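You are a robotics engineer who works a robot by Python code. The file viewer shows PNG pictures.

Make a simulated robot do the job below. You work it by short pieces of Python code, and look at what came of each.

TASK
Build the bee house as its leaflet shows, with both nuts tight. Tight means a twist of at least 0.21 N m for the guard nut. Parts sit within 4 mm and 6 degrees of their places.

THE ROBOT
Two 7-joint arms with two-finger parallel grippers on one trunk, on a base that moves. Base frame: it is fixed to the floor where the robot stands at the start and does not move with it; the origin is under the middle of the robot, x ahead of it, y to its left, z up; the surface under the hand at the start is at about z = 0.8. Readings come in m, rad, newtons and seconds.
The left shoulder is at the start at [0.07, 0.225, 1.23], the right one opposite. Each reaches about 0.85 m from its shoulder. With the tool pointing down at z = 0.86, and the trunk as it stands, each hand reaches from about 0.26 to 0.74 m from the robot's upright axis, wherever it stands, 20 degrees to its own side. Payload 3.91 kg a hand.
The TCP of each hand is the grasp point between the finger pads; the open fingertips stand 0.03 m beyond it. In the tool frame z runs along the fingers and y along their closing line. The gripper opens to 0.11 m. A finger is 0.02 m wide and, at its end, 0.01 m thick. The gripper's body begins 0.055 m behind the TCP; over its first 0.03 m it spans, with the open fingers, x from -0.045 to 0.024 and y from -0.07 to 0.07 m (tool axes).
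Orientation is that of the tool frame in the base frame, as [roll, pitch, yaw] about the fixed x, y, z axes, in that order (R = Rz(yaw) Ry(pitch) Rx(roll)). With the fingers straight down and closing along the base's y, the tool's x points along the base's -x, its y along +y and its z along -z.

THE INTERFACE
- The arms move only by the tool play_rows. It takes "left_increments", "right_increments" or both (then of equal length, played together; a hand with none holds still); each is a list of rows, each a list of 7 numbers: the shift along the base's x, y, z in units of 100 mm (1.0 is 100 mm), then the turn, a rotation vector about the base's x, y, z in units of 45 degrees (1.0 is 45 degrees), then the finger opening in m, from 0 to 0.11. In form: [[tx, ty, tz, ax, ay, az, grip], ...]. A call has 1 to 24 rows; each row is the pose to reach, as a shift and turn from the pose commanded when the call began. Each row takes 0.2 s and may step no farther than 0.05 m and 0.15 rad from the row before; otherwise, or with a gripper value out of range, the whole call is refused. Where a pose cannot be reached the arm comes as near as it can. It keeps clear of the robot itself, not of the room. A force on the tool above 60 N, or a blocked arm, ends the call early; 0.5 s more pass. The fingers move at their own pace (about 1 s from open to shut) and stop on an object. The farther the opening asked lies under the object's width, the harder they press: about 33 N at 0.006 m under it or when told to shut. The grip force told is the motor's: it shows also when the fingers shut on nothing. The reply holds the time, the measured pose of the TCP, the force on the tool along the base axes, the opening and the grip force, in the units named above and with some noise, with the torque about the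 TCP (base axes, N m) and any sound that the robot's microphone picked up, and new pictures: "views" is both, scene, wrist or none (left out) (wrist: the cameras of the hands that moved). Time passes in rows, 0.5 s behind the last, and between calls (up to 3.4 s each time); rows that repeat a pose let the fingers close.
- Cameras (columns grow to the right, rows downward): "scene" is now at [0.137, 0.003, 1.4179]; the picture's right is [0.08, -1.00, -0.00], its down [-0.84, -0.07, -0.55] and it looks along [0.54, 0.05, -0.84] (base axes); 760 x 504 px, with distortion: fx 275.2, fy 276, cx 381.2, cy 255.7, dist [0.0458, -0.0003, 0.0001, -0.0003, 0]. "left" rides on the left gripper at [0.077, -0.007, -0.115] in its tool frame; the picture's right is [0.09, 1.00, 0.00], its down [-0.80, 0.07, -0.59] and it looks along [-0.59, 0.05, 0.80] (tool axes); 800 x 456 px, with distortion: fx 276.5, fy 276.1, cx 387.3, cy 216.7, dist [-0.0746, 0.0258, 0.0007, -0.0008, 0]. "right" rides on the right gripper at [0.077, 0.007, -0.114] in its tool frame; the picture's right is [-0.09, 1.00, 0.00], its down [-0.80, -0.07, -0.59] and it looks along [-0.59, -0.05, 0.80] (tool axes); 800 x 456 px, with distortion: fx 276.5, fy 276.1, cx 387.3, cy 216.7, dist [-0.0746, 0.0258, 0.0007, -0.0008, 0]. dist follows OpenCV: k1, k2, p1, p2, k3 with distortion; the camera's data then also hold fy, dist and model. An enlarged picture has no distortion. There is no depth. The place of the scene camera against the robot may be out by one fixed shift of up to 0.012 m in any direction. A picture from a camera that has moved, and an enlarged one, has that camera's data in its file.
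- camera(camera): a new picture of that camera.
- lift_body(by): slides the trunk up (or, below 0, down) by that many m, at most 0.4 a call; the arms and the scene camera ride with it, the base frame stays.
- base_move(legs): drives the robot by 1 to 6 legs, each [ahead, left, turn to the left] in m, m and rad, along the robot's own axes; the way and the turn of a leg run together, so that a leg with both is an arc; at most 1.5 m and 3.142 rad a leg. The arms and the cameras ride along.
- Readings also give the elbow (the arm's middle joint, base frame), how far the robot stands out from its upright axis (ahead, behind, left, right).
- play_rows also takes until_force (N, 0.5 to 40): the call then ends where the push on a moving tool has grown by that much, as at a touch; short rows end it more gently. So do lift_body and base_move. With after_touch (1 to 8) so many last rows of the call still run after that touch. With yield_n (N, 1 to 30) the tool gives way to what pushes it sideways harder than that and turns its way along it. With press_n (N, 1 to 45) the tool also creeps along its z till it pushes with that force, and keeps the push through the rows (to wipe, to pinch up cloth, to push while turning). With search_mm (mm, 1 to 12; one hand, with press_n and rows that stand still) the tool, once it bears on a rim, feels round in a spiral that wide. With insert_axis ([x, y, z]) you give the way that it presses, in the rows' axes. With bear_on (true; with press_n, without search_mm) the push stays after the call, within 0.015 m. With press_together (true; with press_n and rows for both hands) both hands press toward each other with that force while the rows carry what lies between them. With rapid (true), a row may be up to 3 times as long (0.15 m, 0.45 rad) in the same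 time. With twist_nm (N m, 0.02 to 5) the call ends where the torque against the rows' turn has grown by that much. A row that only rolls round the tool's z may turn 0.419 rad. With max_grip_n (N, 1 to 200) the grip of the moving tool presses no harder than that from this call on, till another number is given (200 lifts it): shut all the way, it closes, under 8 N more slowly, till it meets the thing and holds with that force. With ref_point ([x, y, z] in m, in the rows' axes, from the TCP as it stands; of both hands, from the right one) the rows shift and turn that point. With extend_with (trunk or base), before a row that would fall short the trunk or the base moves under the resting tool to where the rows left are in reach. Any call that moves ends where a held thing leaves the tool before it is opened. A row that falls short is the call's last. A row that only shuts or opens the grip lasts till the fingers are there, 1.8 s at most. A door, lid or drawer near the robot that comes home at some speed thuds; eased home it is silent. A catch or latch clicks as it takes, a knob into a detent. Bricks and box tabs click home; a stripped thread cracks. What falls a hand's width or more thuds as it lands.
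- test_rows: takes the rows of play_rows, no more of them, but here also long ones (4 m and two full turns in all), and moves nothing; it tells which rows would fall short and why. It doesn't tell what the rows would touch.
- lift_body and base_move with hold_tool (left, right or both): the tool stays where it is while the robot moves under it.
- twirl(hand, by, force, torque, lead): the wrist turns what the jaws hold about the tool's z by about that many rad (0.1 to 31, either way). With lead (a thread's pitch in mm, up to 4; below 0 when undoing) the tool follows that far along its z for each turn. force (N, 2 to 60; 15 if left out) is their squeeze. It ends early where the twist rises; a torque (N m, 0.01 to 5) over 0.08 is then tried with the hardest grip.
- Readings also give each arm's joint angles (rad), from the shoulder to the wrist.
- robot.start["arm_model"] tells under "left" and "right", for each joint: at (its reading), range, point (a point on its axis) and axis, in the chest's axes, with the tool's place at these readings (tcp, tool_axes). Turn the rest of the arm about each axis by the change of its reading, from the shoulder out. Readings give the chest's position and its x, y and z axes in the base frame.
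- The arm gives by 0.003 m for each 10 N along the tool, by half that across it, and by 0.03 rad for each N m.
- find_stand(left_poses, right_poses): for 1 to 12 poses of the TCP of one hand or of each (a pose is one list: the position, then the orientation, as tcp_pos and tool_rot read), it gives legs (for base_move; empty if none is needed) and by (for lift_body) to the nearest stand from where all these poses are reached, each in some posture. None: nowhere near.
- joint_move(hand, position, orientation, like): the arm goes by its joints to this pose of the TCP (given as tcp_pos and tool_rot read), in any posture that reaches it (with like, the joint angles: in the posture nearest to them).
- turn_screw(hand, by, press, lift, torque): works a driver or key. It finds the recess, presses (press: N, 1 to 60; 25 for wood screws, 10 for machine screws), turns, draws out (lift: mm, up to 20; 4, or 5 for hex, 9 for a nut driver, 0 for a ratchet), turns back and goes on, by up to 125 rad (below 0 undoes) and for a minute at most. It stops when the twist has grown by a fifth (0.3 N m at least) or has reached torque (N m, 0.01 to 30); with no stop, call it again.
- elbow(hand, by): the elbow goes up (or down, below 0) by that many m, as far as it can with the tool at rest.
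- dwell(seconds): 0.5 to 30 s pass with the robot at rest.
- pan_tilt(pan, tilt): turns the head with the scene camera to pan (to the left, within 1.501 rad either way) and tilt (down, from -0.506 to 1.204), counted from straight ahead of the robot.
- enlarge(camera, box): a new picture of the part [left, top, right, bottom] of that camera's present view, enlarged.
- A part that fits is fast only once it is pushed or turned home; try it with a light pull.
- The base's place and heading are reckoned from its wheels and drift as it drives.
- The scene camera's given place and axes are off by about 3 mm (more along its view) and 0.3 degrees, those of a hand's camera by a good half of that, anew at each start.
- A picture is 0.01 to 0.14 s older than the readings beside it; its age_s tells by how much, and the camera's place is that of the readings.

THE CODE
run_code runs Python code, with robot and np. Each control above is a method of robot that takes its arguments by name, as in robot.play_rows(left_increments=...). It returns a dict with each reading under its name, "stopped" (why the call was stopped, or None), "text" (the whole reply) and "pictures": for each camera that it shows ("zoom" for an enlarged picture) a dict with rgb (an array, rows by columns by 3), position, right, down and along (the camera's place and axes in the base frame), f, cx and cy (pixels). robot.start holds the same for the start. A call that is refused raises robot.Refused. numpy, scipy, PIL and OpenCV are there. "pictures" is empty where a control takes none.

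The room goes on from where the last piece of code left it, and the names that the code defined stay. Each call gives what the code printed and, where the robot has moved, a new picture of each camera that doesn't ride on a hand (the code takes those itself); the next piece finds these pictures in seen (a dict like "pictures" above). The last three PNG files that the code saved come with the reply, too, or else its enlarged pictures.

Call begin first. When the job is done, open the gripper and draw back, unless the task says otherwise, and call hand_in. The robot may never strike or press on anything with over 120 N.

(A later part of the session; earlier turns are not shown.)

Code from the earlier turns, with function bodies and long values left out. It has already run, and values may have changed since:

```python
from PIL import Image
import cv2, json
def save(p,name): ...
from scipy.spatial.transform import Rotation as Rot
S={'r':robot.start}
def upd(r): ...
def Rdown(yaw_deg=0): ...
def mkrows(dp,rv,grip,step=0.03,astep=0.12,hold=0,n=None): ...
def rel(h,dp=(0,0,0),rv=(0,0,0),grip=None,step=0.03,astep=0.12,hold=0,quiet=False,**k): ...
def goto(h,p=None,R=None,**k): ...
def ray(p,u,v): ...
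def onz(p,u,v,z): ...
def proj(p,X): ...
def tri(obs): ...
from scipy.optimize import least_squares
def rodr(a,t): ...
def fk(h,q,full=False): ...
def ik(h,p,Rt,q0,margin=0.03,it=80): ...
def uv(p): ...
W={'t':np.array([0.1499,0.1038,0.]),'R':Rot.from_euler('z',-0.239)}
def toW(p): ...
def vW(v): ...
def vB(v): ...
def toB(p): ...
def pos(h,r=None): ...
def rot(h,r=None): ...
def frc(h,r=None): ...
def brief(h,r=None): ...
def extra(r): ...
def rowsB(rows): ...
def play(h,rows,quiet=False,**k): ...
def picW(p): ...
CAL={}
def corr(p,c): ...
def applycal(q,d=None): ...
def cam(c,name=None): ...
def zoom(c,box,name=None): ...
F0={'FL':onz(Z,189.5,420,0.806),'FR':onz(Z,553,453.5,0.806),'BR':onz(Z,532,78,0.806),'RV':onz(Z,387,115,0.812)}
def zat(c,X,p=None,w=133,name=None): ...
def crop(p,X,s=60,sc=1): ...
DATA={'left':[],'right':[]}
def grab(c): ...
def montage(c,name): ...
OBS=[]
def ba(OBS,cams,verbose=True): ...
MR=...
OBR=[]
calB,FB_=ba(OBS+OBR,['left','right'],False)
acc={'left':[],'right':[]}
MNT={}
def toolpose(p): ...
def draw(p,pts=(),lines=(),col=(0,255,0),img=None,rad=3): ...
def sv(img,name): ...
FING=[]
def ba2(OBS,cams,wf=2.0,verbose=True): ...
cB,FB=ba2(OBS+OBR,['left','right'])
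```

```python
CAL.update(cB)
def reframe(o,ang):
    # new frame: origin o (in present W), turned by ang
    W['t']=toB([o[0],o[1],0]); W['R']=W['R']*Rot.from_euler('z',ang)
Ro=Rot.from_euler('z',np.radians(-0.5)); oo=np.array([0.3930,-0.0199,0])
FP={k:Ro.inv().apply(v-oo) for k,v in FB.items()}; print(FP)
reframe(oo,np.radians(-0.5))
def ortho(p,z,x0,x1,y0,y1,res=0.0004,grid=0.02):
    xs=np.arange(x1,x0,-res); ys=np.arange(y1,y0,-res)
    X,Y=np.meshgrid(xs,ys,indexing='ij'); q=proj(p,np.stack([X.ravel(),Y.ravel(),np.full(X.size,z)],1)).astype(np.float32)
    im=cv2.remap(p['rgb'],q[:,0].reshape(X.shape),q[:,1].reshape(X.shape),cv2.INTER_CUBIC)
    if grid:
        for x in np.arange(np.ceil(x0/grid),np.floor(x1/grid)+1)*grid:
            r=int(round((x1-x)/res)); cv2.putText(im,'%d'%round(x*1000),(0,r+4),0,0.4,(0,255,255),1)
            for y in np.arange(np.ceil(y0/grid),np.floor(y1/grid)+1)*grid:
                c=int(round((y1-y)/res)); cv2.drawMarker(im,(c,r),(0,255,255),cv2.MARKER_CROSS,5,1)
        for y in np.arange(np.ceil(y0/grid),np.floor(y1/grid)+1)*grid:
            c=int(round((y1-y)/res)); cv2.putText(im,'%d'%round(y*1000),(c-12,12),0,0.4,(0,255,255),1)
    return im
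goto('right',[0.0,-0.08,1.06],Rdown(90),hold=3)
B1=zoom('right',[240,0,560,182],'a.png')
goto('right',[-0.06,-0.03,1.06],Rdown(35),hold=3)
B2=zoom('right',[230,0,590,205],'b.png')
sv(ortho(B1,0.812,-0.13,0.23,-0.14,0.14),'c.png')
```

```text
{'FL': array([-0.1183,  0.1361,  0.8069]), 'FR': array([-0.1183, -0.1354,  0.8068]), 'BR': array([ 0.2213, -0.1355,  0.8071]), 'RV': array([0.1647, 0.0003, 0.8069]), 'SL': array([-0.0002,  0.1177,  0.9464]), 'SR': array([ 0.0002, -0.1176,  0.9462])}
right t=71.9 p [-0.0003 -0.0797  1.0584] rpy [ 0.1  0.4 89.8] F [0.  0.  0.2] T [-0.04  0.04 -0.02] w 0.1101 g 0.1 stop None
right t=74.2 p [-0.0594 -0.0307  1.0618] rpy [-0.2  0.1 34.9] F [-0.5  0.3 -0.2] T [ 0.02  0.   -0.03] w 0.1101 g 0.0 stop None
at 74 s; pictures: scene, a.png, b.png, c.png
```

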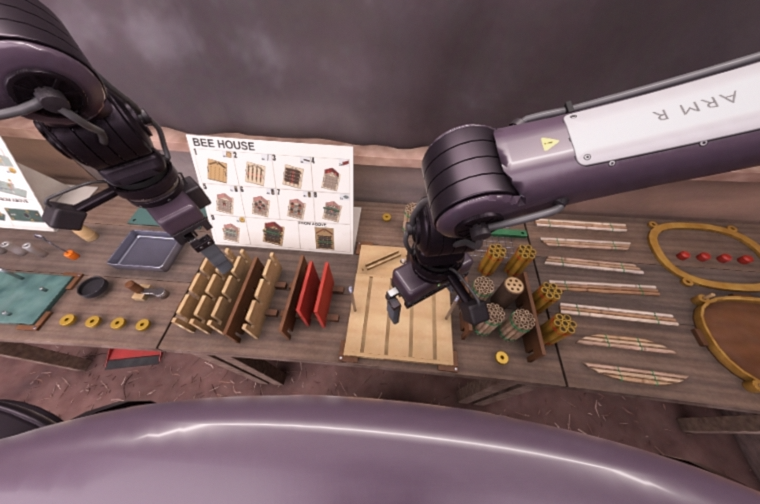

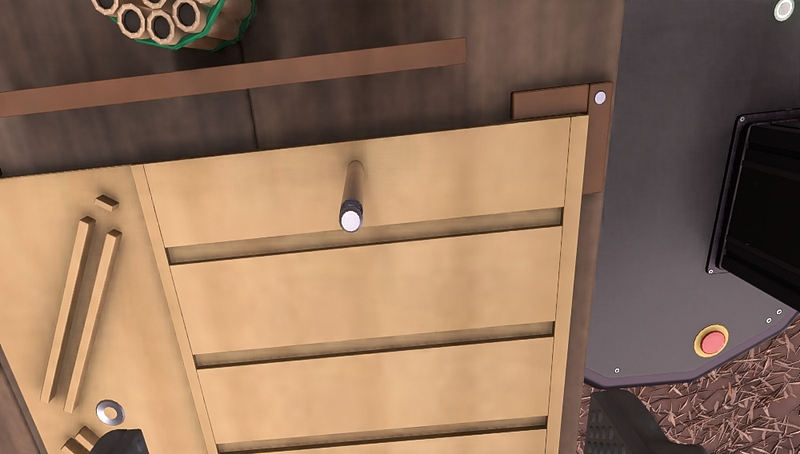

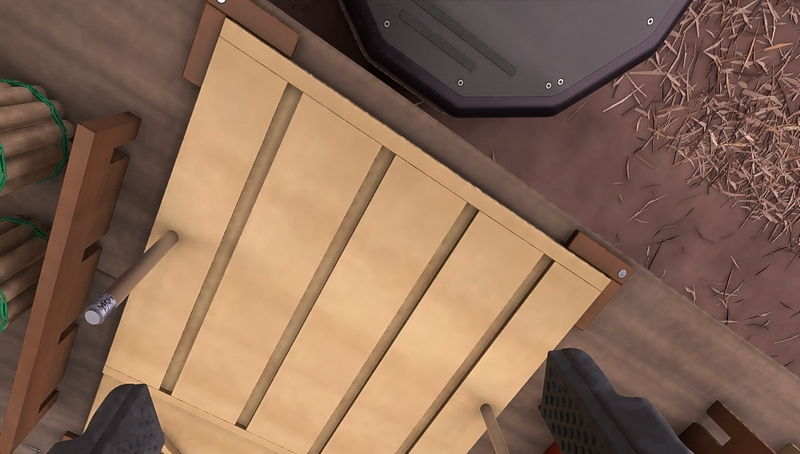

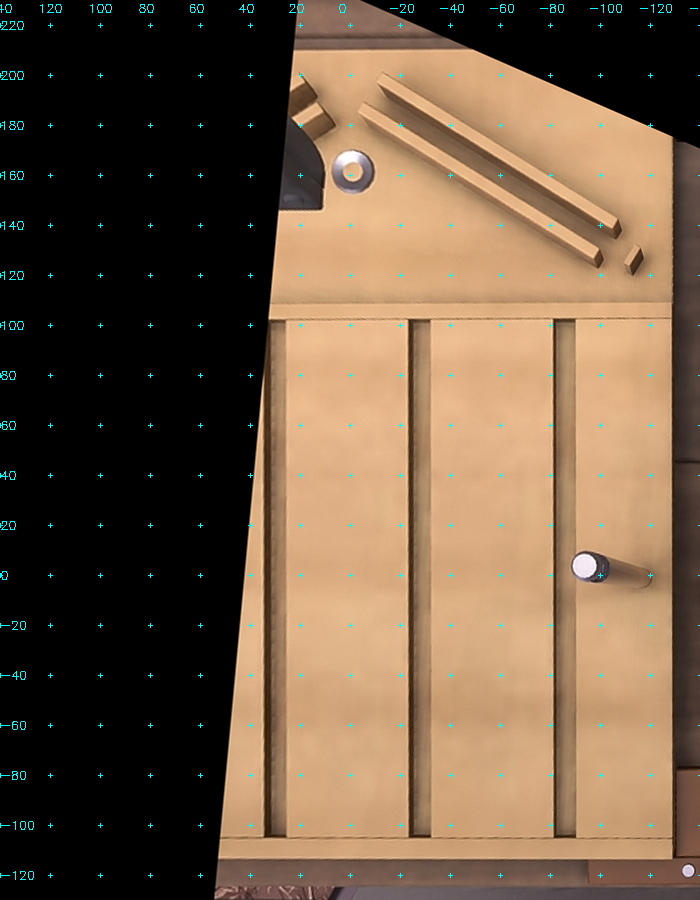

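```python
for a,b in [((563,208),(288,82)),((562,224),(303,92)),((167,249),(160,389)),((170,265),(170,395)),((554,322),(382,146)),((553,336),(395,154)),((194,356),(236,425)),((197,369),(245,430))]:
    print(tri([(B1,*a),(B2,*b)]))
goto('right',[0.0,-0.30,1.10],Rdown(40))
goto('left',[-0.04,0.30,1.05],Rdown(0),hold=3)
C1=zoom('left',[150,0,620,268],'a.png')
goto('left',[-0.04,0.44,1.05],Rdown(0),hold=3)
C2=zoom('left',[150,0,620,268],'b.png')
goto('left',[0.02,0.50,1.05],Rdown(-80),hold=3)
C3=zoom('left',[150,0,620,268],'c.png')
```

```text
(array([-0.1031, -0.0901,  0.8177]), [0.51, 0.51])
(array([-0.1033, -0.0819,  0.816 ]), [1.05, 1.05])
(array([ 0.101 , -0.0892,  0.8145]), [0.36, 0.36])
(array([ 0.1012, -0.0815,  0.8157]), [0.39, 0.39])
(array([-0.1028, -0.033 ,  0.8179]), [0.54, 0.54])
(array([-0.1031, -0.0247,  0.8168]), [0.6, 0.6])
(array([ 0.1011, -0.0315,  0.8147]), [0.45, 0.45])
(array([ 0.1009, -0.0242,  0.8161]), [0.44, 0.44])
right t=77.3 p [-0.0007 -0.2988  1.1003] rpy [-0.  -0.6 40.1] F [-0.  -0.6 -0.3] T [-0.04  0.01  0.02] w 0.1101 g 0.0 stop None
left t=79.2 p [-0.0405  0.3013  1.0485] rpy [ 0.2  0.2 -0.1] F [ 0.3 -0.8 -0.1] T [-0.01 -0.   -0.02] w 0.1098 g 0.0 stop None
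left t=80.5 p [-0.0397  0.3886  1.0484] rpy [-0.3  0.  -0.2] F [0.3 0.1 0. ] T [ 0.   -0.02  0.02] w 0.1098 g 0.0 stop None
  >> left hand out of reach, approached as far as the arm can: row 4 (row 4: joint 3, 5 at its end (1 is at the shoulder); short by 0.023 m and 0.0 rad)
left t=83.5 p [0.0216 0.5009 1.0519] rpy [  0.   -0.1 -79.9] F [ 0.6 -0.4  0.9] T [-0.01  0.04  0.01] w 0.1098 g 0.0 stop None
at 84 s; pictures: scene, a.png, b.png, c.png
```

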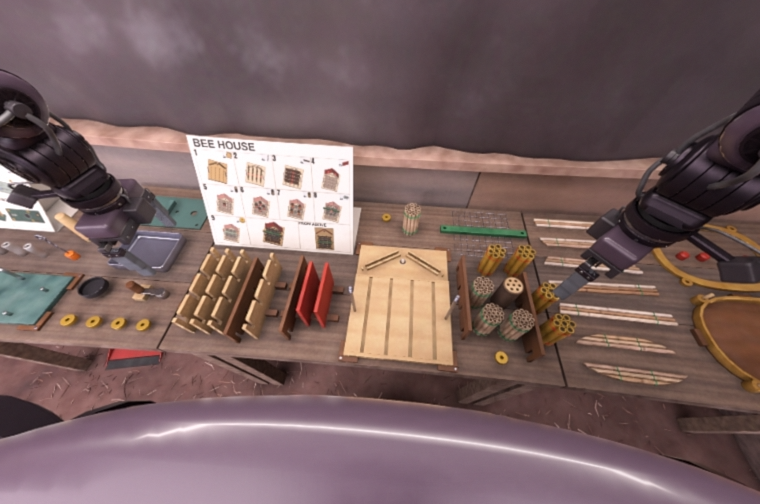

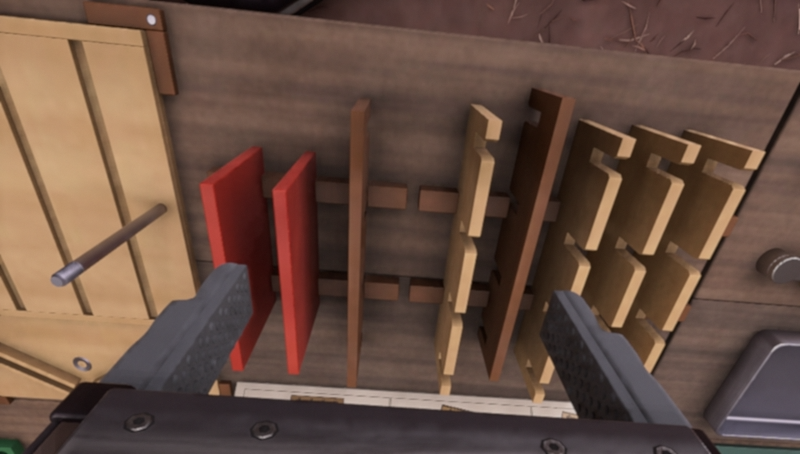

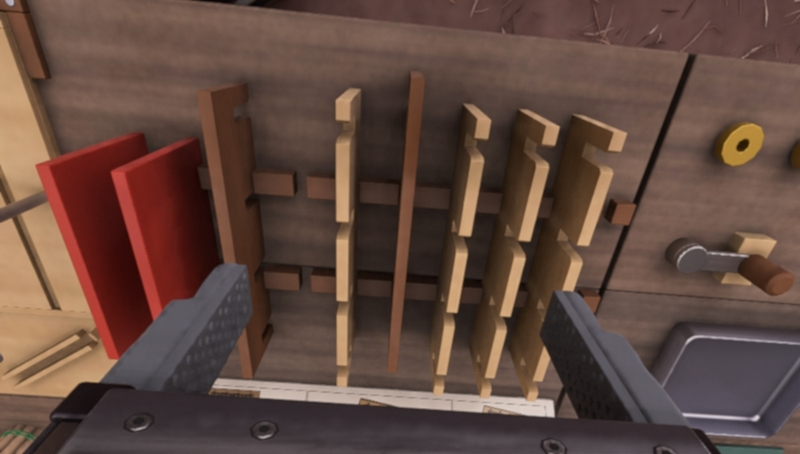

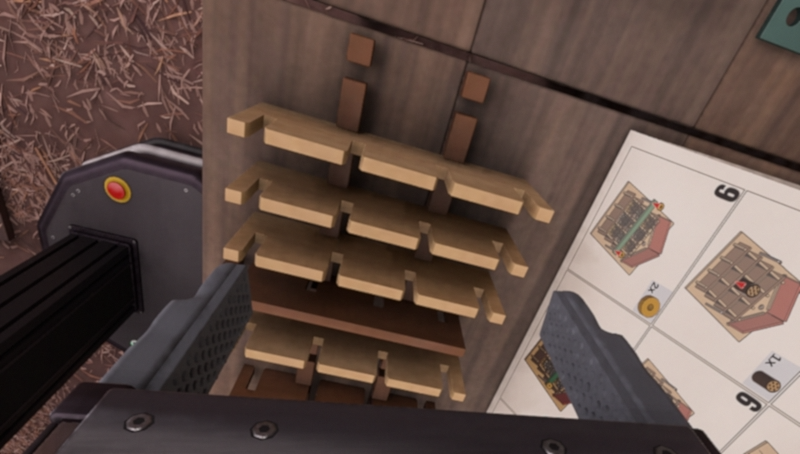

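```python
T={'A_f':((494,120),(343,100)),'A_b':((445,393),(342,386)),
'D2_f':((567,98),(417,72)),'D2_b':((494,380),(393,373)),
'D1_f':((358,108),(204,92)),'D1_b':((352,387),(248,377)),
'R1_f':((206,183),(42,164)),'R1_b':((236,370),(113,358)),'R2_f':((280,188),(118,171)),
'B_f':((627,138),(483,119)),'B_b':((539,401),(438,393)),'C_f':((693,145),(552,126)),'D_f':((758,150),(620,131)),
'A_bot':((478,104),(353,89)),'R1_bot':((257,147),(139,134))}
for k,(a,b) in T.items(): print(k,tri([(C1,*a),(C2,*b)]))
print(tri([(C2,620,131),(C3,227,126)]), tri([(C2,533,398),(C3,551,216)]))
sv(ortho(C2,0.885,-0.12,0.16,0.16,0.56,res=0.0005),'a.png')
sv(ortho(C3,0.885,-0.12,0.16,0.16,0.56,res=0.0005),'b.png')
```

```text
A_f (array([-0.0892,  0.3521,  0.8737]), [1.02, 1.02])
A_b (array([0.1177, 0.3524, 0.8745]), [0.0, 0.0])
D2_f (array([-0.1045,  0.3928,  0.8696]), [2.25, 2.25])
D2_b (array([0.1079, 0.3947, 0.8644]), [0.04, 0.04])
D1_f (array([-0.0871,  0.2726,  0.87  ]), [0.04, 0.04])
D1_b (array([0.119 , 0.2728, 0.8709]), [1.09, 1.09])
R1_f (array([-0.0484,  0.1915,  0.9061]), [0.9, 0.9])
R1_b (array([0.0826, 0.1902, 0.905 ]), [1.01, 1.01])
R2_f (array([-0.0489,  0.2327,  0.9072]), [0.45, 0.45])
B_f (array([-0.0865,  0.4334,  0.8735]), [1.01, 1.01])
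B_b (array([0.1172, 0.4338, 0.8769]), [0.64, 0.64])
C_f (array([-0.0863,  0.4743,  0.8741]), [1.1, 1.1])
D_f (array([-0.0871,  0.5149,  0.8742]), [1.18, 1.18])
A_bot (array([-0.0905,  0.3518,  0.8079]), [0.43, 0.43])
R1_bot (array([-0.0475,  0.1912,  0.7958]), [0.38, 0.38])
(array([-0.0884,  0.5118,  0.8802]), [0.61, 0.61]) (array([0.1147, 0.5135, 0.8797]), [1.79, 1.79])
at 84 s; pictures: a.png, b.png
```

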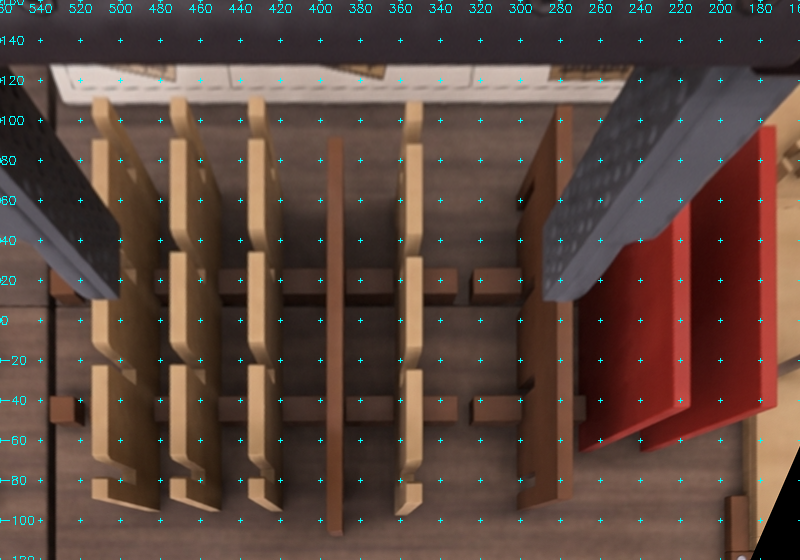

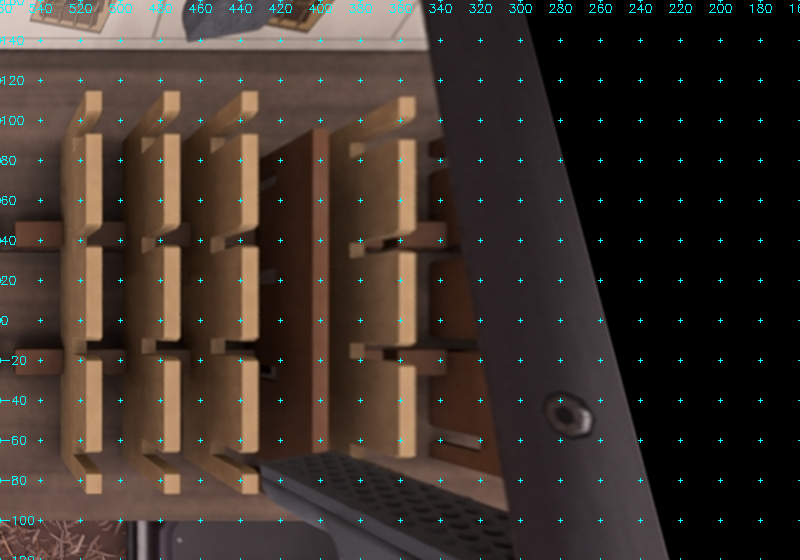

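```python
def ontool(p,u,v,axis,val):
    t,R=toolpose(p); o,d=ray(p,u,v); o=R.inv().apply(o-t); d=R.inv().apply(d)
    return o+d*(val-o[axis])/d[axis]
def toolortho(p,xv,y0,y1,z0,z1,res=0.0002,grid=0.01):
    t,R=toolpose(p)
    ys=np.arange(y0,y1,res); zs=np.arange(z0,z1,res)
    Zz,Y=np.meshgrid(zs,ys,indexing='ij'); q=proj(p,t+R.apply(np.stack([np.full(Y.size,xv),Y.ravel(),Zz.ravel()],1))).astype(np.float32)
    im=cv2.remap(p['rgb'],q[:,0].reshape(Y.shape),q[:,1].reshape(Y.shape),cv2.INTER_CUBIC)
    for z in np.arange(np.ceil(z0/grid),np.floor(z1/grid)+1)*grid:
        r=int(round((z-z0)/res)); cv2.putText(im,'%d'%round(z*1000),(0,r+4),0,0.4,(0,255,255),1)
        for y in np.arange(np.ceil(y0/grid),np.floor(y1/grid)+1)*grid:
            c=int(round((y-y0)/res)); cv2.drawMarker(im,(c,r),(0,255,255),cv2.MARKER_CROSS,5,1)
            cv2.putText(im,'%d'%round(y*1000),(c-12,12),0,0.4,(0,255,255),1)
    return im
goto('left',[0.014,0.3525,1.02],Rdown(0),grip=0.03,hold=6)
C4=zoom('left',[240,100,540,271],'a.png')
sv(toolortho(C4,0.01,-0.07,0.07,-0.06,0.04),'b.png')
p=cam('scene'); zat('scene',pos('left')+[0,0,0.03],p,w=150,name='c.png');
```

```text
left t=87.2 p [0.0132 0.3511 1.0197] rpy [ 0.3 -0.1 -0.2] F [0.  0.  0.1] T [-0.   -0.02 -0.01] w 0.0301 g 0.0 stop None
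at 87 s; pictures: scene, a.png, b.png, c.png
```

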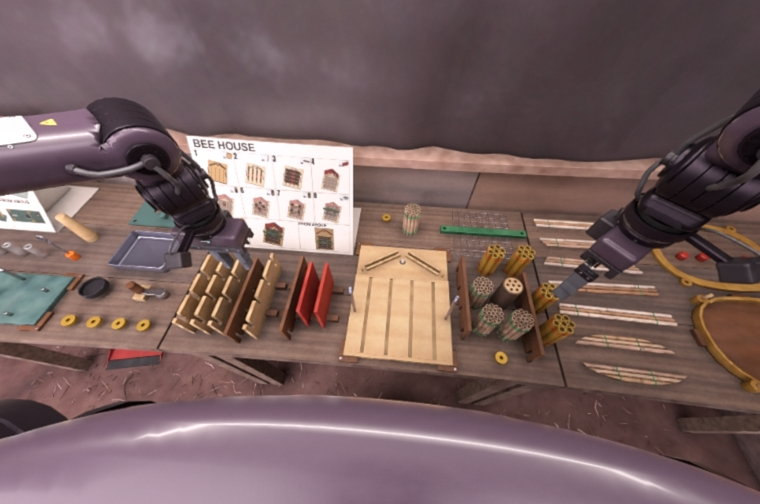

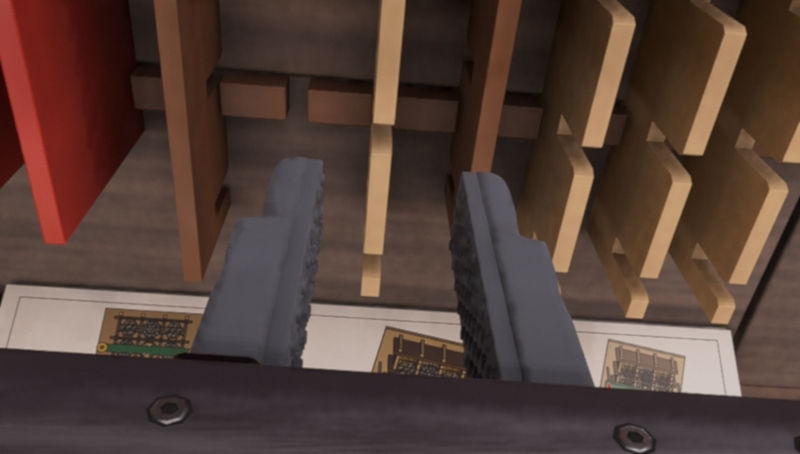

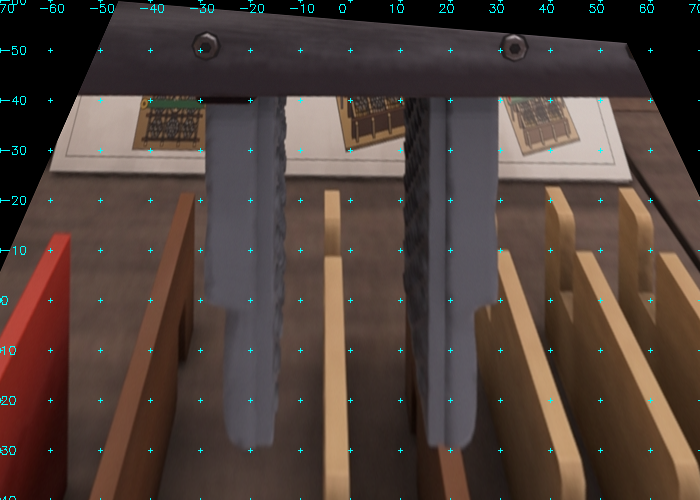

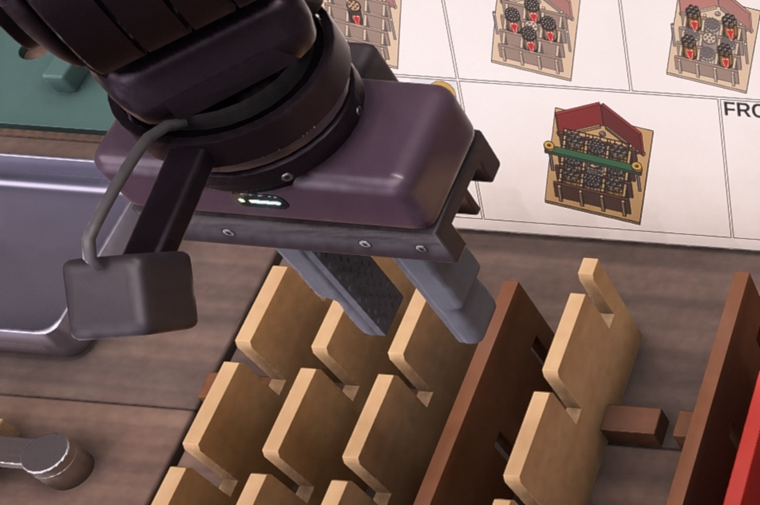

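```python
def chestW(r=None):
    r=r or S['r']; return toW(r['chest position']), W['R'].inv().as_matrix()@np.array(r['chest axes']).T
def reach(h,p,R,dz=0,dxy=(0,0),q0=None,margin=0.03):
    c,C=chestW(); c=c+[dxy[0],dxy[1],dz]
    q0=S['r'][h+'_joint angles'] if q0 is None else q0
    q,e=ik(h,C.T@(np.array(p)-c),C.T@R.as_matrix(),q0,margin=margin)
    return q,e
print(chestW())
for dz in (0,0.04,0.08,0.12):
    s=''
    for y in (0.513,0.433,0.35,0.086,0.029,-0.029,-0.086):
        s+=' | %.3f'%y
        for z in (0.89,1.05):
            q,e=reach('left',[0.01,y,z],Rdown(0),dz); s+=' %2d'%(e*1000)
    print(dz,s)
for dz in (0,0.04,0.08,0.12):
    s=''
    q0=np.array(S['r']['left_joint angles']); q0[6]-=np.pi
    for y in (0.513,0.433,0.35,0.086,0.029,-0.029,-0.086):
        s+=' | %.3f'%y
        for z in (0.89,1.05):
            q,e=reach('left',[0.01,y,z],Rdown(180),dz,q0=q0); s+=' %2d'%(e*1000)
    print('180',dz,s)
```

```text
(array([-0.3904,  0.0185,  1.3123]), array([[ 1.    , -0.006 ,  0.0033],
       [ 0.006 ,  1.    ,  0.0001],
       [-0.0033,  0.    ,  1.    ]]))
0  | 0.513  0  0 | 0.433  0  0 | 0.350  0  0 | 0.086  0  8 | 0.029  0 20 | -0.029  0 26 | -0.086  0 25
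0.04  | 0.513  0  0 | 0.433  0  0 | 0.350  0  0 | 0.086  0  1 | 0.029  0 13 | -0.029  0 19 | -0.086  0 17
0.08  | 0.513  0  0 | 0.433  0  0 | 0.350  0  0 | 0.086  0  0 | 0.029  0  2 | -0.029  0  8 | -0.086  0  6
0.12  | 0.513  0  0 | 0.433  0  0 | 0.350  0  0 | 0.086  0  0 | 0.029  0  0 | -0.029  0  0 | -0.086  0  0
180 0  | 0.513  0  0 | 0.433  0  0 | 0.350  0  0 | 0.086  0  0 | 0.029  0  0 | -0.029  0  0 | -0.086  0  0
180 0.04  | 0.513  0  0 | 0.433  0  0 | 0.350  0  0 | 0.086  0  0 | 0.029  0  0 | -0.029  0  0 | -0.086  0  0
180 0.08  | 0.513  0  0 | 0.433  0  0 | 0.350  0  0 | 0.086  0  0 | 0.029  0  0 | -0.029  0  0 | -0.086  0  0
180 0.12  | 0.513  0  0 | 0.433  0  0 | 0.350  0  0 | 0.086  0  0 | 0.029  0  0 | -0.029  0  0 | -0.086  0  0
at 87 s; pictures: none, as the robot has not moved
```

```python
r=upd(robot.lift_body(by=0.115)); extra(r); brief('left'); print(r['trunk travel left (down, up)'])
goto('left',[0.013,0.3525,0.96],Rdown(0),grip=0.03,hold=2)
D1=zoom('left',[230,0,560,188],'a.png')
goto('left',[-0.05,0.31,0.96],Rdown(0),grip=0.03,hold=2)
D2=zoom('left',[330,0,660,188],'b.png')
```

```text
left t=89.1 p [0.0144 0.3522 1.1339] rpy [ 0.3 -0.1 -0.2] F [-0.1  0.5 -0.3] T [0.   0.03 0.02] w 0.0301 g 0.0 stop None
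[-0.92, 0.02]
left t=90.9 p [0.0127 0.3515 0.9587] rpy [-0.2  0.   0.2] F [-0.3 -0.1  0.4] T [-0.02  0.   -0.02] w 0.0301 g 0.1 stop None
left t=92.2 p [-0.0507  0.3116  0.9603] rpy [-0.2  0.   0.2] F [0.1 0.8 0.8] T [-0.01  0.03  0.  ] w 0.0301 g 0.0 stop None
at 92 s; pictures: scene, a.png, b.png
```

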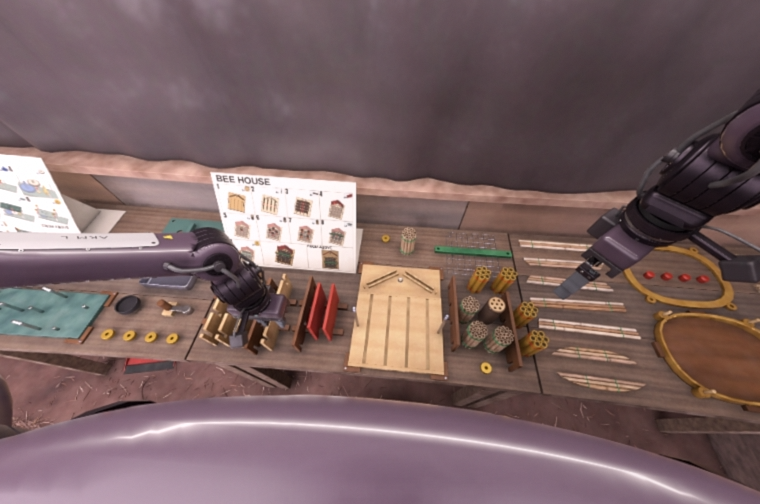

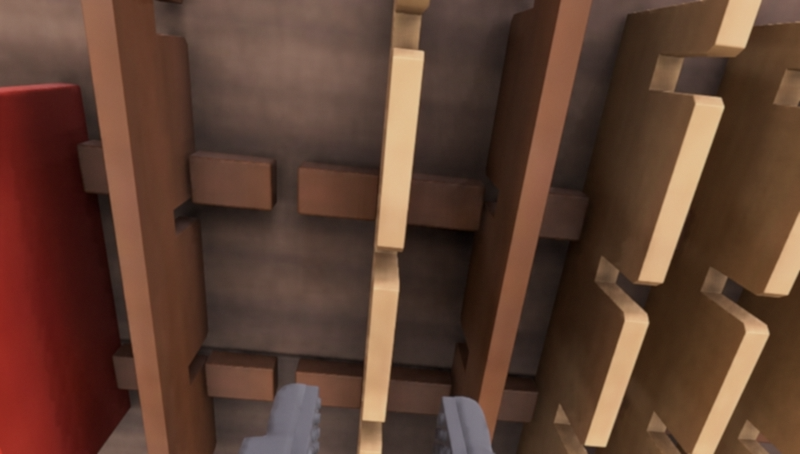

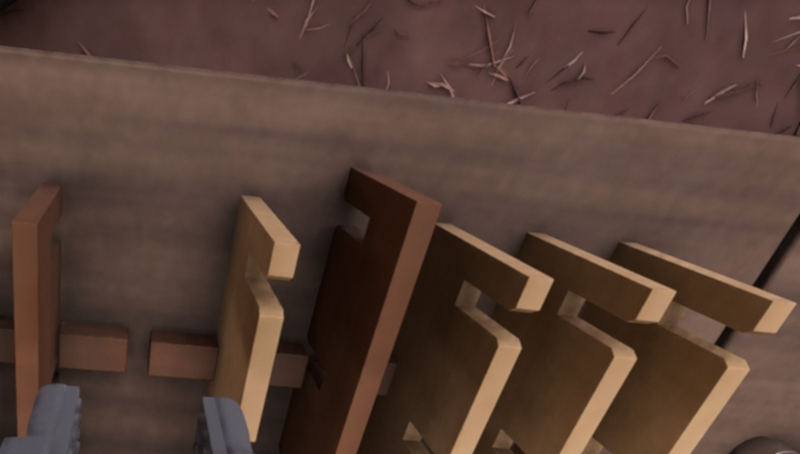

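```python
for a,b in [((697,97),(501,347)),((722,98),(521,348)),((397,52),(260,317)),((423,53),(283,318)),((745,50),(540,310))]:
    print(tri([(D1,*a),(D2,*b)]))
zt=0.8775
for n,p,q in [('A front',D2,(276,245)),('A front',D2,(300,246)),('A t1 end',D2,(282,279)),('A t2 start',D1,(410,52)),('A t2 end',D1,(390,249)),('A t3 start',D1,(385,289)),('A t3 end',D1,(374,420)),
  ('back',C4,(362,295)),('back',C4,(379,296)),('t4 end',C4,(374,253)),('t4 start',C4,(380,153)),('t3 end',C4,(384,124))]:
    print(n,onz(p,*q,zt))
print(onz(D2,242,196,0.80),onz(D2,259,197,0.80))
```

```text
(array([-0.0645,  0.4296,  0.8801]), [0.02, 0.02])
(array([-0.0649,  0.4361,  0.8804]), [0.04, 0.04])
(array([-0.0665,  0.35  ,  0.877 ]), [0.76, 0.76])
(array([-0.067 ,  0.3569,  0.8783]), [0.41, 0.41])
(array([-0.0755,  0.4411,  0.8733]), [0.13, 0.13])
A front [-0.0882  0.3497  0.8775]
A front [-0.0886  0.357   0.8775]
A t1 end [-0.0786  0.3537  0.8775]
A t2 start [-0.0672  0.354   0.8775]
A t2 end [-0.0196  0.3536  0.8775]
A t3 start [-0.0078  0.3532  0.8775]
A t3 end [0.0377 0.3536 0.8775]
back [0.1175 0.3498 0.8775]
back [0.1175 0.3574 0.8775]
t4 end [0.0952 0.3536 0.8775]
t4 start [0.0494 0.3528 0.8775]
t3 end [0.0376 0.3535 0.8775]
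[-0.0894  0.3492  0.8   ] [-0.0897  0.356   0.8   ]
at 92 s; pictures: none, as the robot has not moved
```

```python
def campose(h):
    return toolpose(cam(h))
def est(h):
    t,R=campose(h); return (t+pos(h))/2, R
def go(h,p=None,R=None,**k):
    t,R0=est(h)
    dp=np.zeros(3) if p is None else np.array(p,float)-t
    rv=np.zeros(3) if R is None else (R*R0.inv()).as_rotvec()
    return rel(h,dp,rv,**k)
def show(h):
    t,R=campose(h); print('   cam-pose',t,(R*Rdown(0).inv()).as_euler('xyz',degrees=True).round(2))
def grip(h,w,n=3,**k):
    return play(h,[[0,0,0,0,0,0,w]]*n,**k)
go('left',[0.0142,0.3533,0.93],Rdown(0),grip=0.026,hold=1); show('left')
go('left',[0.0142,0.3533,0.891],Rdown(0),step=0.015,hold=1); show('left')
zoom('left',[230,0,560,228],'a.png')
grip('left',0.0)
show('left')
rel('left',[0,0,0.004],hold=2)
zoom('left',[230,0,560,228],'b.png');
```

```text
left t=93.6 p [0.0151 0.3523 0.9299] rpy [-0.2  0.1 -0.2] F [-0.  -0.2 -0.4] T [ 0.02  0.   -0.04] w 0.0259 g 0.1 stop None
   cam-pose [0.0132 0.3536 0.9311] [ 0.03  0.19 -0.33]
left t=94.7 p [0.0146 0.3528 0.8903] rpy [-0.1 -0.2  0.2] F [-0.1 -0.  -0.4] T [ 0.    0.   -0.01] w 0.0259 g 0.1 stop None
   cam-pose [0.0133 0.3534 0.8905] [ 0.1  -0.21  0.17]
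left t=96.1 p [0.0143 0.3539 0.89  ] rpy [-0.1 -0.1  0.2] F [ 0.2  0.4 -1.4] T [-0.    0.01 -0.03] w 0.0069 g 32.7 stop None
   cam-pose [0.0134 0.3528 0.8901] [ 0.16 -0.17  0.07]
left t=96.8 p [0.0157 0.3537 0.8941] rpy [-0.1 -0.2  0.3] F [ 0.  -0.1 -1.3] T [-0.01 -0.03  0.  ] w 0.0069 g 32.8 stop None
at 97 s; pictures: scene, a.png, b.png
```

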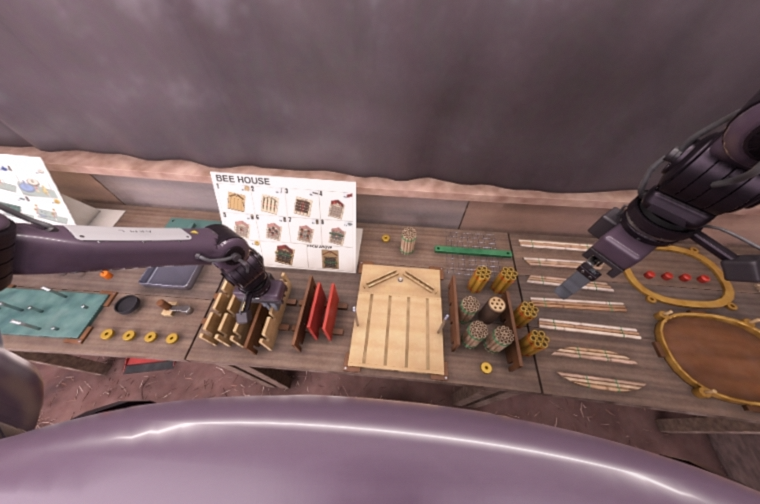

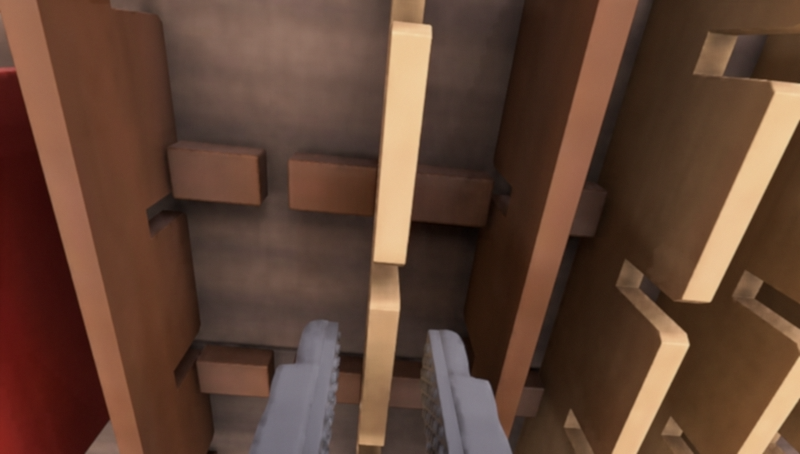

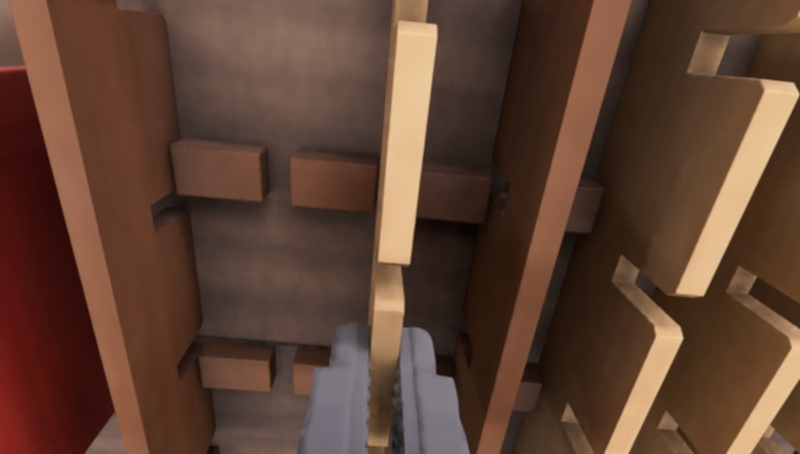

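```python
rel('left',[0,0,0.03],step=0.01)
go('left',[0.0142,0.3533,1.06])
go('left',[-0.001,0.086,1.06],Rdown(0),hold=1)
go('left',[-0.001,0.080,0.99],Rdown(0),hold=1)
go('left',[-0.001,0.086,0.925],Rdown(0),step=0.02,hold=2); show('left')
E1=zoom('left',[190,0,590,228],'a.png')
p=cam('scene'); zat('scene',[0,0.05,0.84],p,w=190,name='b.png');
```

```text
left t=97.9 p [0.0146 0.3533 0.925 ] rpy [-0.1 -0.1  0.3] F [ 1.   0.8 -1.1] T [ 0.01  0.04 -0.02] w 0.0069 g 33.1 stop None
left t=99.5 p [0.0138 0.3521 1.0588] rpy [-0.1 -0.1  0.3] F [ 0.  -0.1 -1.1] T [ 0.03 -0.03 -0.02] w 0.0069 g 32.9 stop None
left t=101.9 p [0.0015 0.0864 1.0605] rpy [-0.3  0.  -0.1] F [ 0.2 -0.4 -0.9] T [ 0.01 -0.01 -0.01] w 0.0069 g 32.7 stop None
left t=103.5 p [-0.0008  0.0787  0.9911] rpy [-0.3  0.  -0.1] F [-0.6 -0.1 -0.4] T [ 0.   -0.01  0.01] w 0.0069 g 32.7 stop None
left t=105.1 p [-0.0007  0.0874  0.9232] rpy [-0.  -0.1  0.5] F [-0.4  0.6 -0.1] T [ 0.01  0.   -0.02] w 0.0069 g 32.8 stop None
   cam-pose [-0.0024  0.0871  0.9233] [ 0.14 -0.01  0.31]
at 105 s; pictures: scene, a.png, b.png
```

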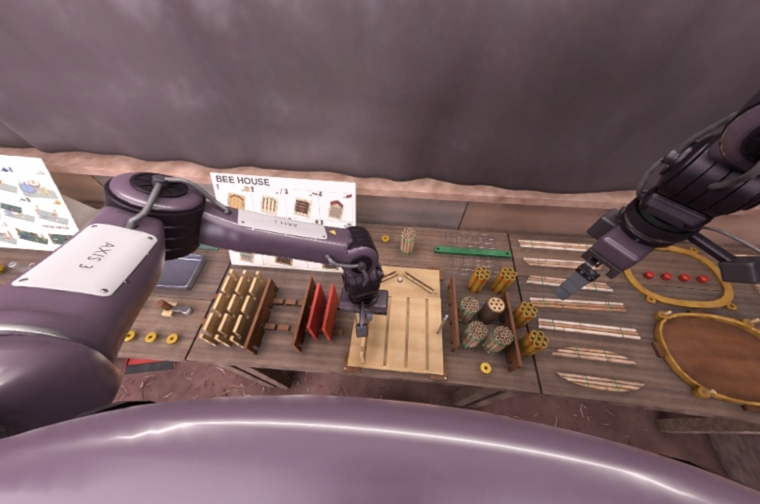

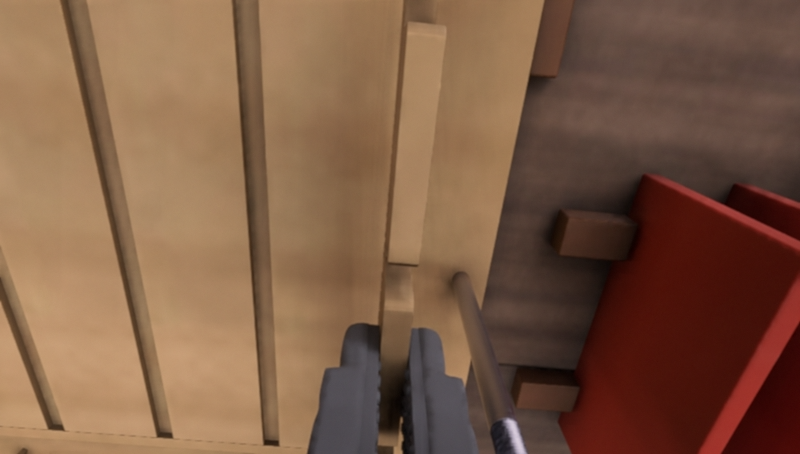

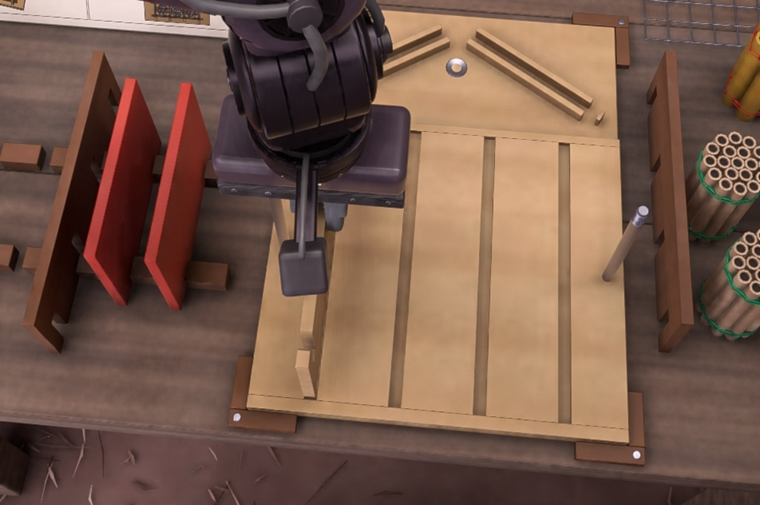

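```python
from scipy.ndimage import gaussian_filter1d, map_coordinates
def profile(p,c,dirv,along,half=0.008,halflen=0.01,res=0.00005,ch=None):
    c=np.array(c,float); dirv=np.array(dirv,float); along=np.array(along,float)
    s=np.arange(-half,half,res); l=np.linspace(-halflen,halflen,21)
    X=c+s[:,None,None]*dirv+l[None,:,None]*along
    q=proj(p,X.reshape(-1,3)); g=p['rgb'].astype(float); g=g.mean(2) if ch is None else g@np.array(ch)
    v=map_coordinates(g,[q[:,1],q[:,0]],order=1,mode='nearest').reshape(len(s),-1).mean(1)
    return s,v
def edges(p,c,dirv,along,half=0.008,halflen=0.01,n=4,ch=None,sig=4):
    s,v=profile(p,c,dirv,along,half,halflen,ch=ch); g=gaussian_filter1d(v,sig,order=1)*20
    idx=[i for i in range(1,len(g)-1) if abs(g[i])>=abs(g[i-1]) and abs(g[i])>abs(g[i+1])]
    idx=sorted(sorted(idx,key=lambda i:-abs(g[i]))[:n])
    base=np.array(c)@np.array(dirv)
    return [(round((base+s[i])*1000,2),int(g[i])) for i in idx]
X_=[1,0,0];Y_=[0,1,0];Z_=[0,0,1]
ZP=0.8155
for y in (0.029,-0.029):
    for x in (-0.07,0,0.085): print(y,x,edges(E1,[x,y,ZP],Y_,X_,n=3))
for y in (0.029,-0.029): print('end',edges(E1,[0.101,y,ZP],X_,Y_,halflen=0.002,n=3))
t,R=toolpose(E1)
print('strip top')
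for x in (-0.072,-0.045): print(x,edges(E1,[x,0.087,t[2]-0.0112],Y_,X_,halflen=0.006,n=3))
print('B1')
for y in (-0.086,-0.029):
    for x in (-0.07,0,0.085): print(y,x,edges(B1,[x,y,ZP],Y_,X_,n=3))
```

```text
0.029 -0.07 [(np.float64(25.65), -76), (np.float64(26.95), 22), (np.float64(34.5), 44)]
0.029 0 [(np.float64(25.7), -72), (np.float64(27.0), 19), (np.float64(34.55), 33)]
0.029 0.085 [(np.float64(25.75), -66), (np.float64(27.05), 22), (np.float64(34.6), 27)]
-0.029 -0.07 [(np.float64(-31.5), -62), (np.float64(-28.85), 22), (np.float64(-22.7), 39)]
-0.029 0 [(np.float64(-31.4), -62), (np.float64(-28.8), 26), (np.float64(-22.55), 29)]
-0.029 0.085 [(np.float64(-31.25), -63), (np.float64(-28.75), 26), (np.float64(-22.45), 27)]
end [(np.float64(93.45), -5), (np.float64(96.05), -28), (np.float64(99.85), 61)]
end [(np.float64(96.05), -10), (np.float64(100.05), 60), (np.float64(106.25), -8)]
strip top
-0.072 [(np.float64(81.9), -68), (np.float64(83.1), 78), (np.float64(90.8), -35)]
-0.045 [(np.float64(81.95), -63), (np.float64(83.15), 76), (np.float64(90.8), -24)]
B1
-0.086 -0.07 [(np.float64(-90.9), -63), (np.float64(-83.05), -63), (np.float64(-81.95), 160)]
-0.086 0 [(np.float64(-90.85), -35), (np.float64(-83.0), -70), (np.float64(-81.85), 160)]
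-0.086 0.085 [(np.float64(-90.75), -67), (np.float64(-82.95), -83), (np.float64(-81.75), 167)]
-0.029 -0.07 [(np.float64(-33.5), -45), (np.float64(-26.55), -62), (np.float64(-24.5), 144)]
-0.029 0 [(np.float64(-33.4), -47), (np.float64(-26.45), -68), (np.float64(-24.45), 147)]
-0.029 0.085 [(np.float64(-33.3), -49), (np.float64(-26.4), -74), (np.float64(-24.3), 150)]
at 105 s; pictures: none, as the robot has not moved
```

```python
def edges(p,c,dirv,along,half=0.008,halflen=0.01,n=4,ch=None,sig=4):
    s,v=profile(p,c,dirv,along,half,halflen,ch=ch); g=gaussian_filter1d(v,sig,order=1)*20
    idx=[i for i in range(1,len(g)-1) if abs(g[i])>=abs(g[i-1]) and abs(g[i])>abs(g[i+1])]
    idx=sorted(sorted(idx,key=lambda i:-abs(g[i]))[:n])
    base=np.array(c)@np.array(dirv)
    return [(round(float(base+s[i])*1000,2),int(g[i])) for i in idx]
print(edges(E1,[-0.083,0.087,t[2]-0.0112],X_,Y_,halflen=0.002,n=3), edges(E1,[-0.036,0.087,t[2]-0.0112],X_,Y_,halflen=0.002,n=3))
print(edges(D2,[-0.088,0.3533,0.879],X_,Y_,halflen=0.002,n=3),edges(D2,[-0.074,0.3533,0.879],X_,Y_,halflen=0.002,n=4))
print(edges(B1,[-0.103,-0.0865,ZP],X_,Y_,halflen=0.002,n=3),edges(B1,[0.101,-0.0865,ZP],X_,Y_,halflen=0.002,n=3))
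rel('left',[0,0.0002,-0.012],[0,0,np.radians(-0.15)],hold=2); show('left')
E2=zoom('left',[190,0,590,228],'a.png')
t,R=toolpose(E2)
for y in (0.029,-0.029):
    for x in (-0.07,0.085): print(y,x,edges(E2,[x,y,ZP],Y_,X_,n=3))
for y in (0.029,-0.029): print('end',edges(E2,[0.101,y,ZP],X_,Y_,halflen=0.002,n=3))
for x in (-0.072,-0.045): print(x,edges(E2,[x,0.087,t[2]-0.0112],Y_,X_,halflen=0.006,n=3))
print(edges(E2,[-0.083,0.087,t[2]-0.0112],X_,Y_,halflen=0.002,n=3))
```

```text
[(-84.5, 69), (-83.05, 10), (-82.45, -11)] [(-37.6, -89), (-36.9, 55), (-32.0, 9)]
[(-91.0, 33), (-89.55, 8), (-80.25, -9)] [(-79.7, -75), (-78.8, -34), (-71.1, 22), (-66.9, -15)]
[(-104.1, -140), (-102.9, 70), (-100.85, 11)] [(100.15, -57), (101.8, 146), (107.9, -41)]
left t=105.8 p [-0.0005  0.0859  0.912 ] rpy [-0.   0.1  0.4] F [-0.6 -0.4 -0.6] T [ 0.01  0.   -0.04] w 0.0069 g 33.0 stop None
   cam-pose [-0.0038  0.0862  0.9118] [0.12 0.1  0.22]
0.029 -0.07 [(25.25, -73), (26.6, 19), (34.05, 45)]
0.029 0.085 [(25.25, -63), (26.6, 19), (34.05, 31)]
-0.029 -0.07 [(-31.9, -59), (-29.1, 21), (-23.1, 39)]
-0.029 0.085 [(-31.65, -61), (-29.05, 22), (-22.9, 32)]
end [(93.85, -28), (102.6, 0), (106.5, 0)]
end [(93.55, -11), (97.85, 57), (99.6, -1)]
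-0.072 [(81.1, -23), (82.3, 74), (90.05, -38)]
-0.045 [(81.1, -24), (82.35, 73), (90.0, -25)]
[(-85.85, 58), (-84.35, 18), (-83.75, -10)]
at 106 s; pictures: scene, a.png
```

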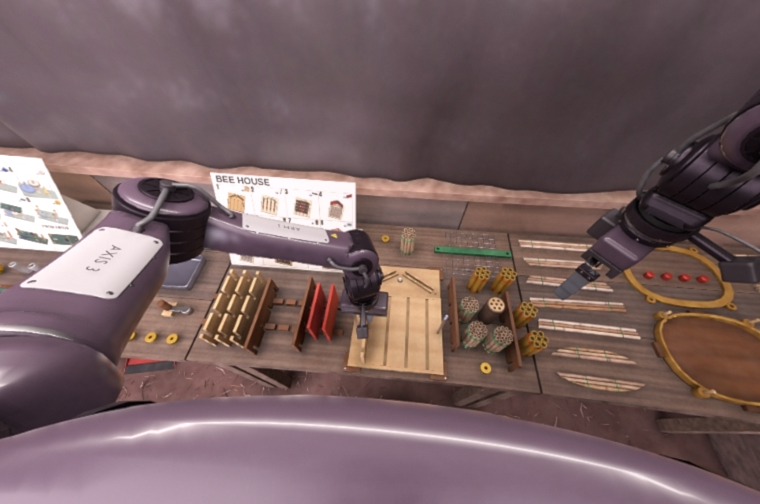

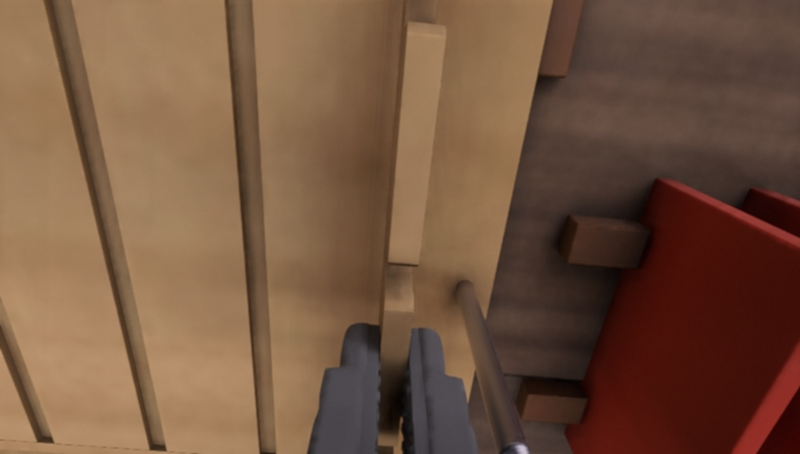

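```python
def down(h,d,f=3,step=0.002,**k):
    r=rel(h,[0,0,-d],step=step,until_force=f,**k); show(h); return r
rel('left',[0,0.0005,0],hold=1,quiet=True)
down('left',0.016,f=4,step=0.001)
p=cam('scene'); zat('scene',[-0.06,0.08,0.83],p,w=126,name='b.png');
zoom('left',[190,0,590,228],'a.png');
```

```text
left t=109.2 p [-0.0015  0.0865  0.9041] rpy [-0.1  0.2  0.2] F [-1.2  0.2  0.3] T [ 0.02  0.1  -0.01] w 0.0069 g 32.5 stop stopped in row 12 (left hand): the force on the tool changed by as much as was asked; the commanded pose now lies on the row's line, as far along as the tool got
  >> stopped in row 12 (left hand): the force on the tool changed by as much as was asked; the commanded pose now lies on the row's line, as far along as the tool got
   cam-pose [-0.0032  0.0873  0.9028] [0.16 0.18 0.3 ]
at 109 s; pictures: scene, b.png, a.png
```

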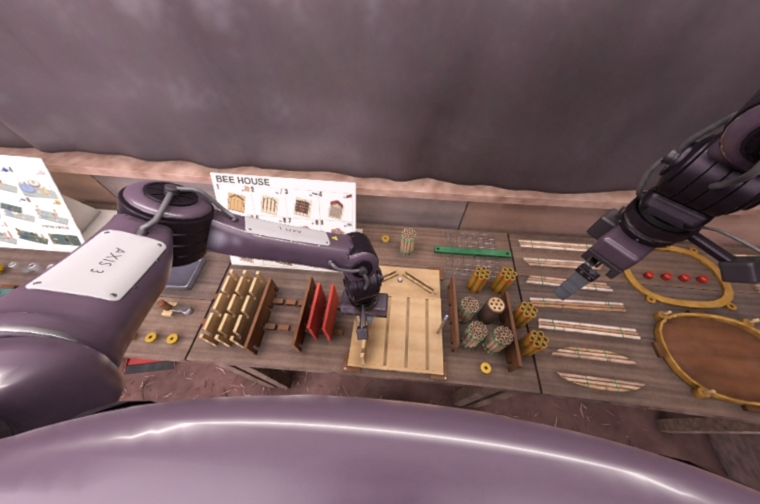

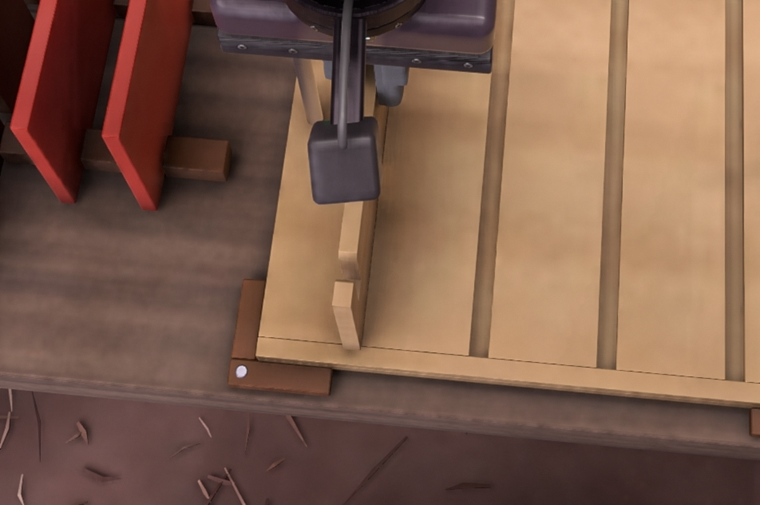

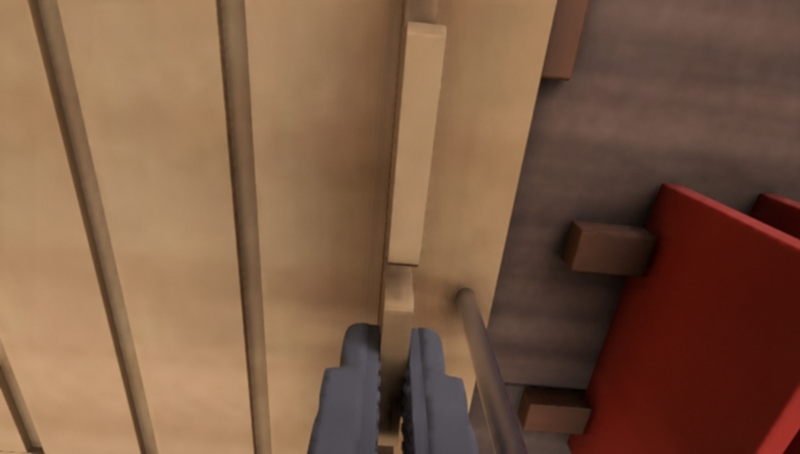

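```python
goto('right',[-0.03,-0.10,1.02],Rdown(35),hold=2)
p=cam('right','c.png')
G1=zat('right',[-0.1,0.086,0.82],p,name='a.png')
G2=zat('right',[0.1,0.086,0.82],p,name='b.png')
```

```text
right t=111.9 p [-0.031  -0.0994  1.0203] rpy [ 0.1 -0.1 35.3] F [-1.1 -0.3  0. ] T [-0.02 -0.    0.  ] w 0.1101 g 0.0 stop None
at 112 s; pictures: scene, c.png, a.png, b.png
```

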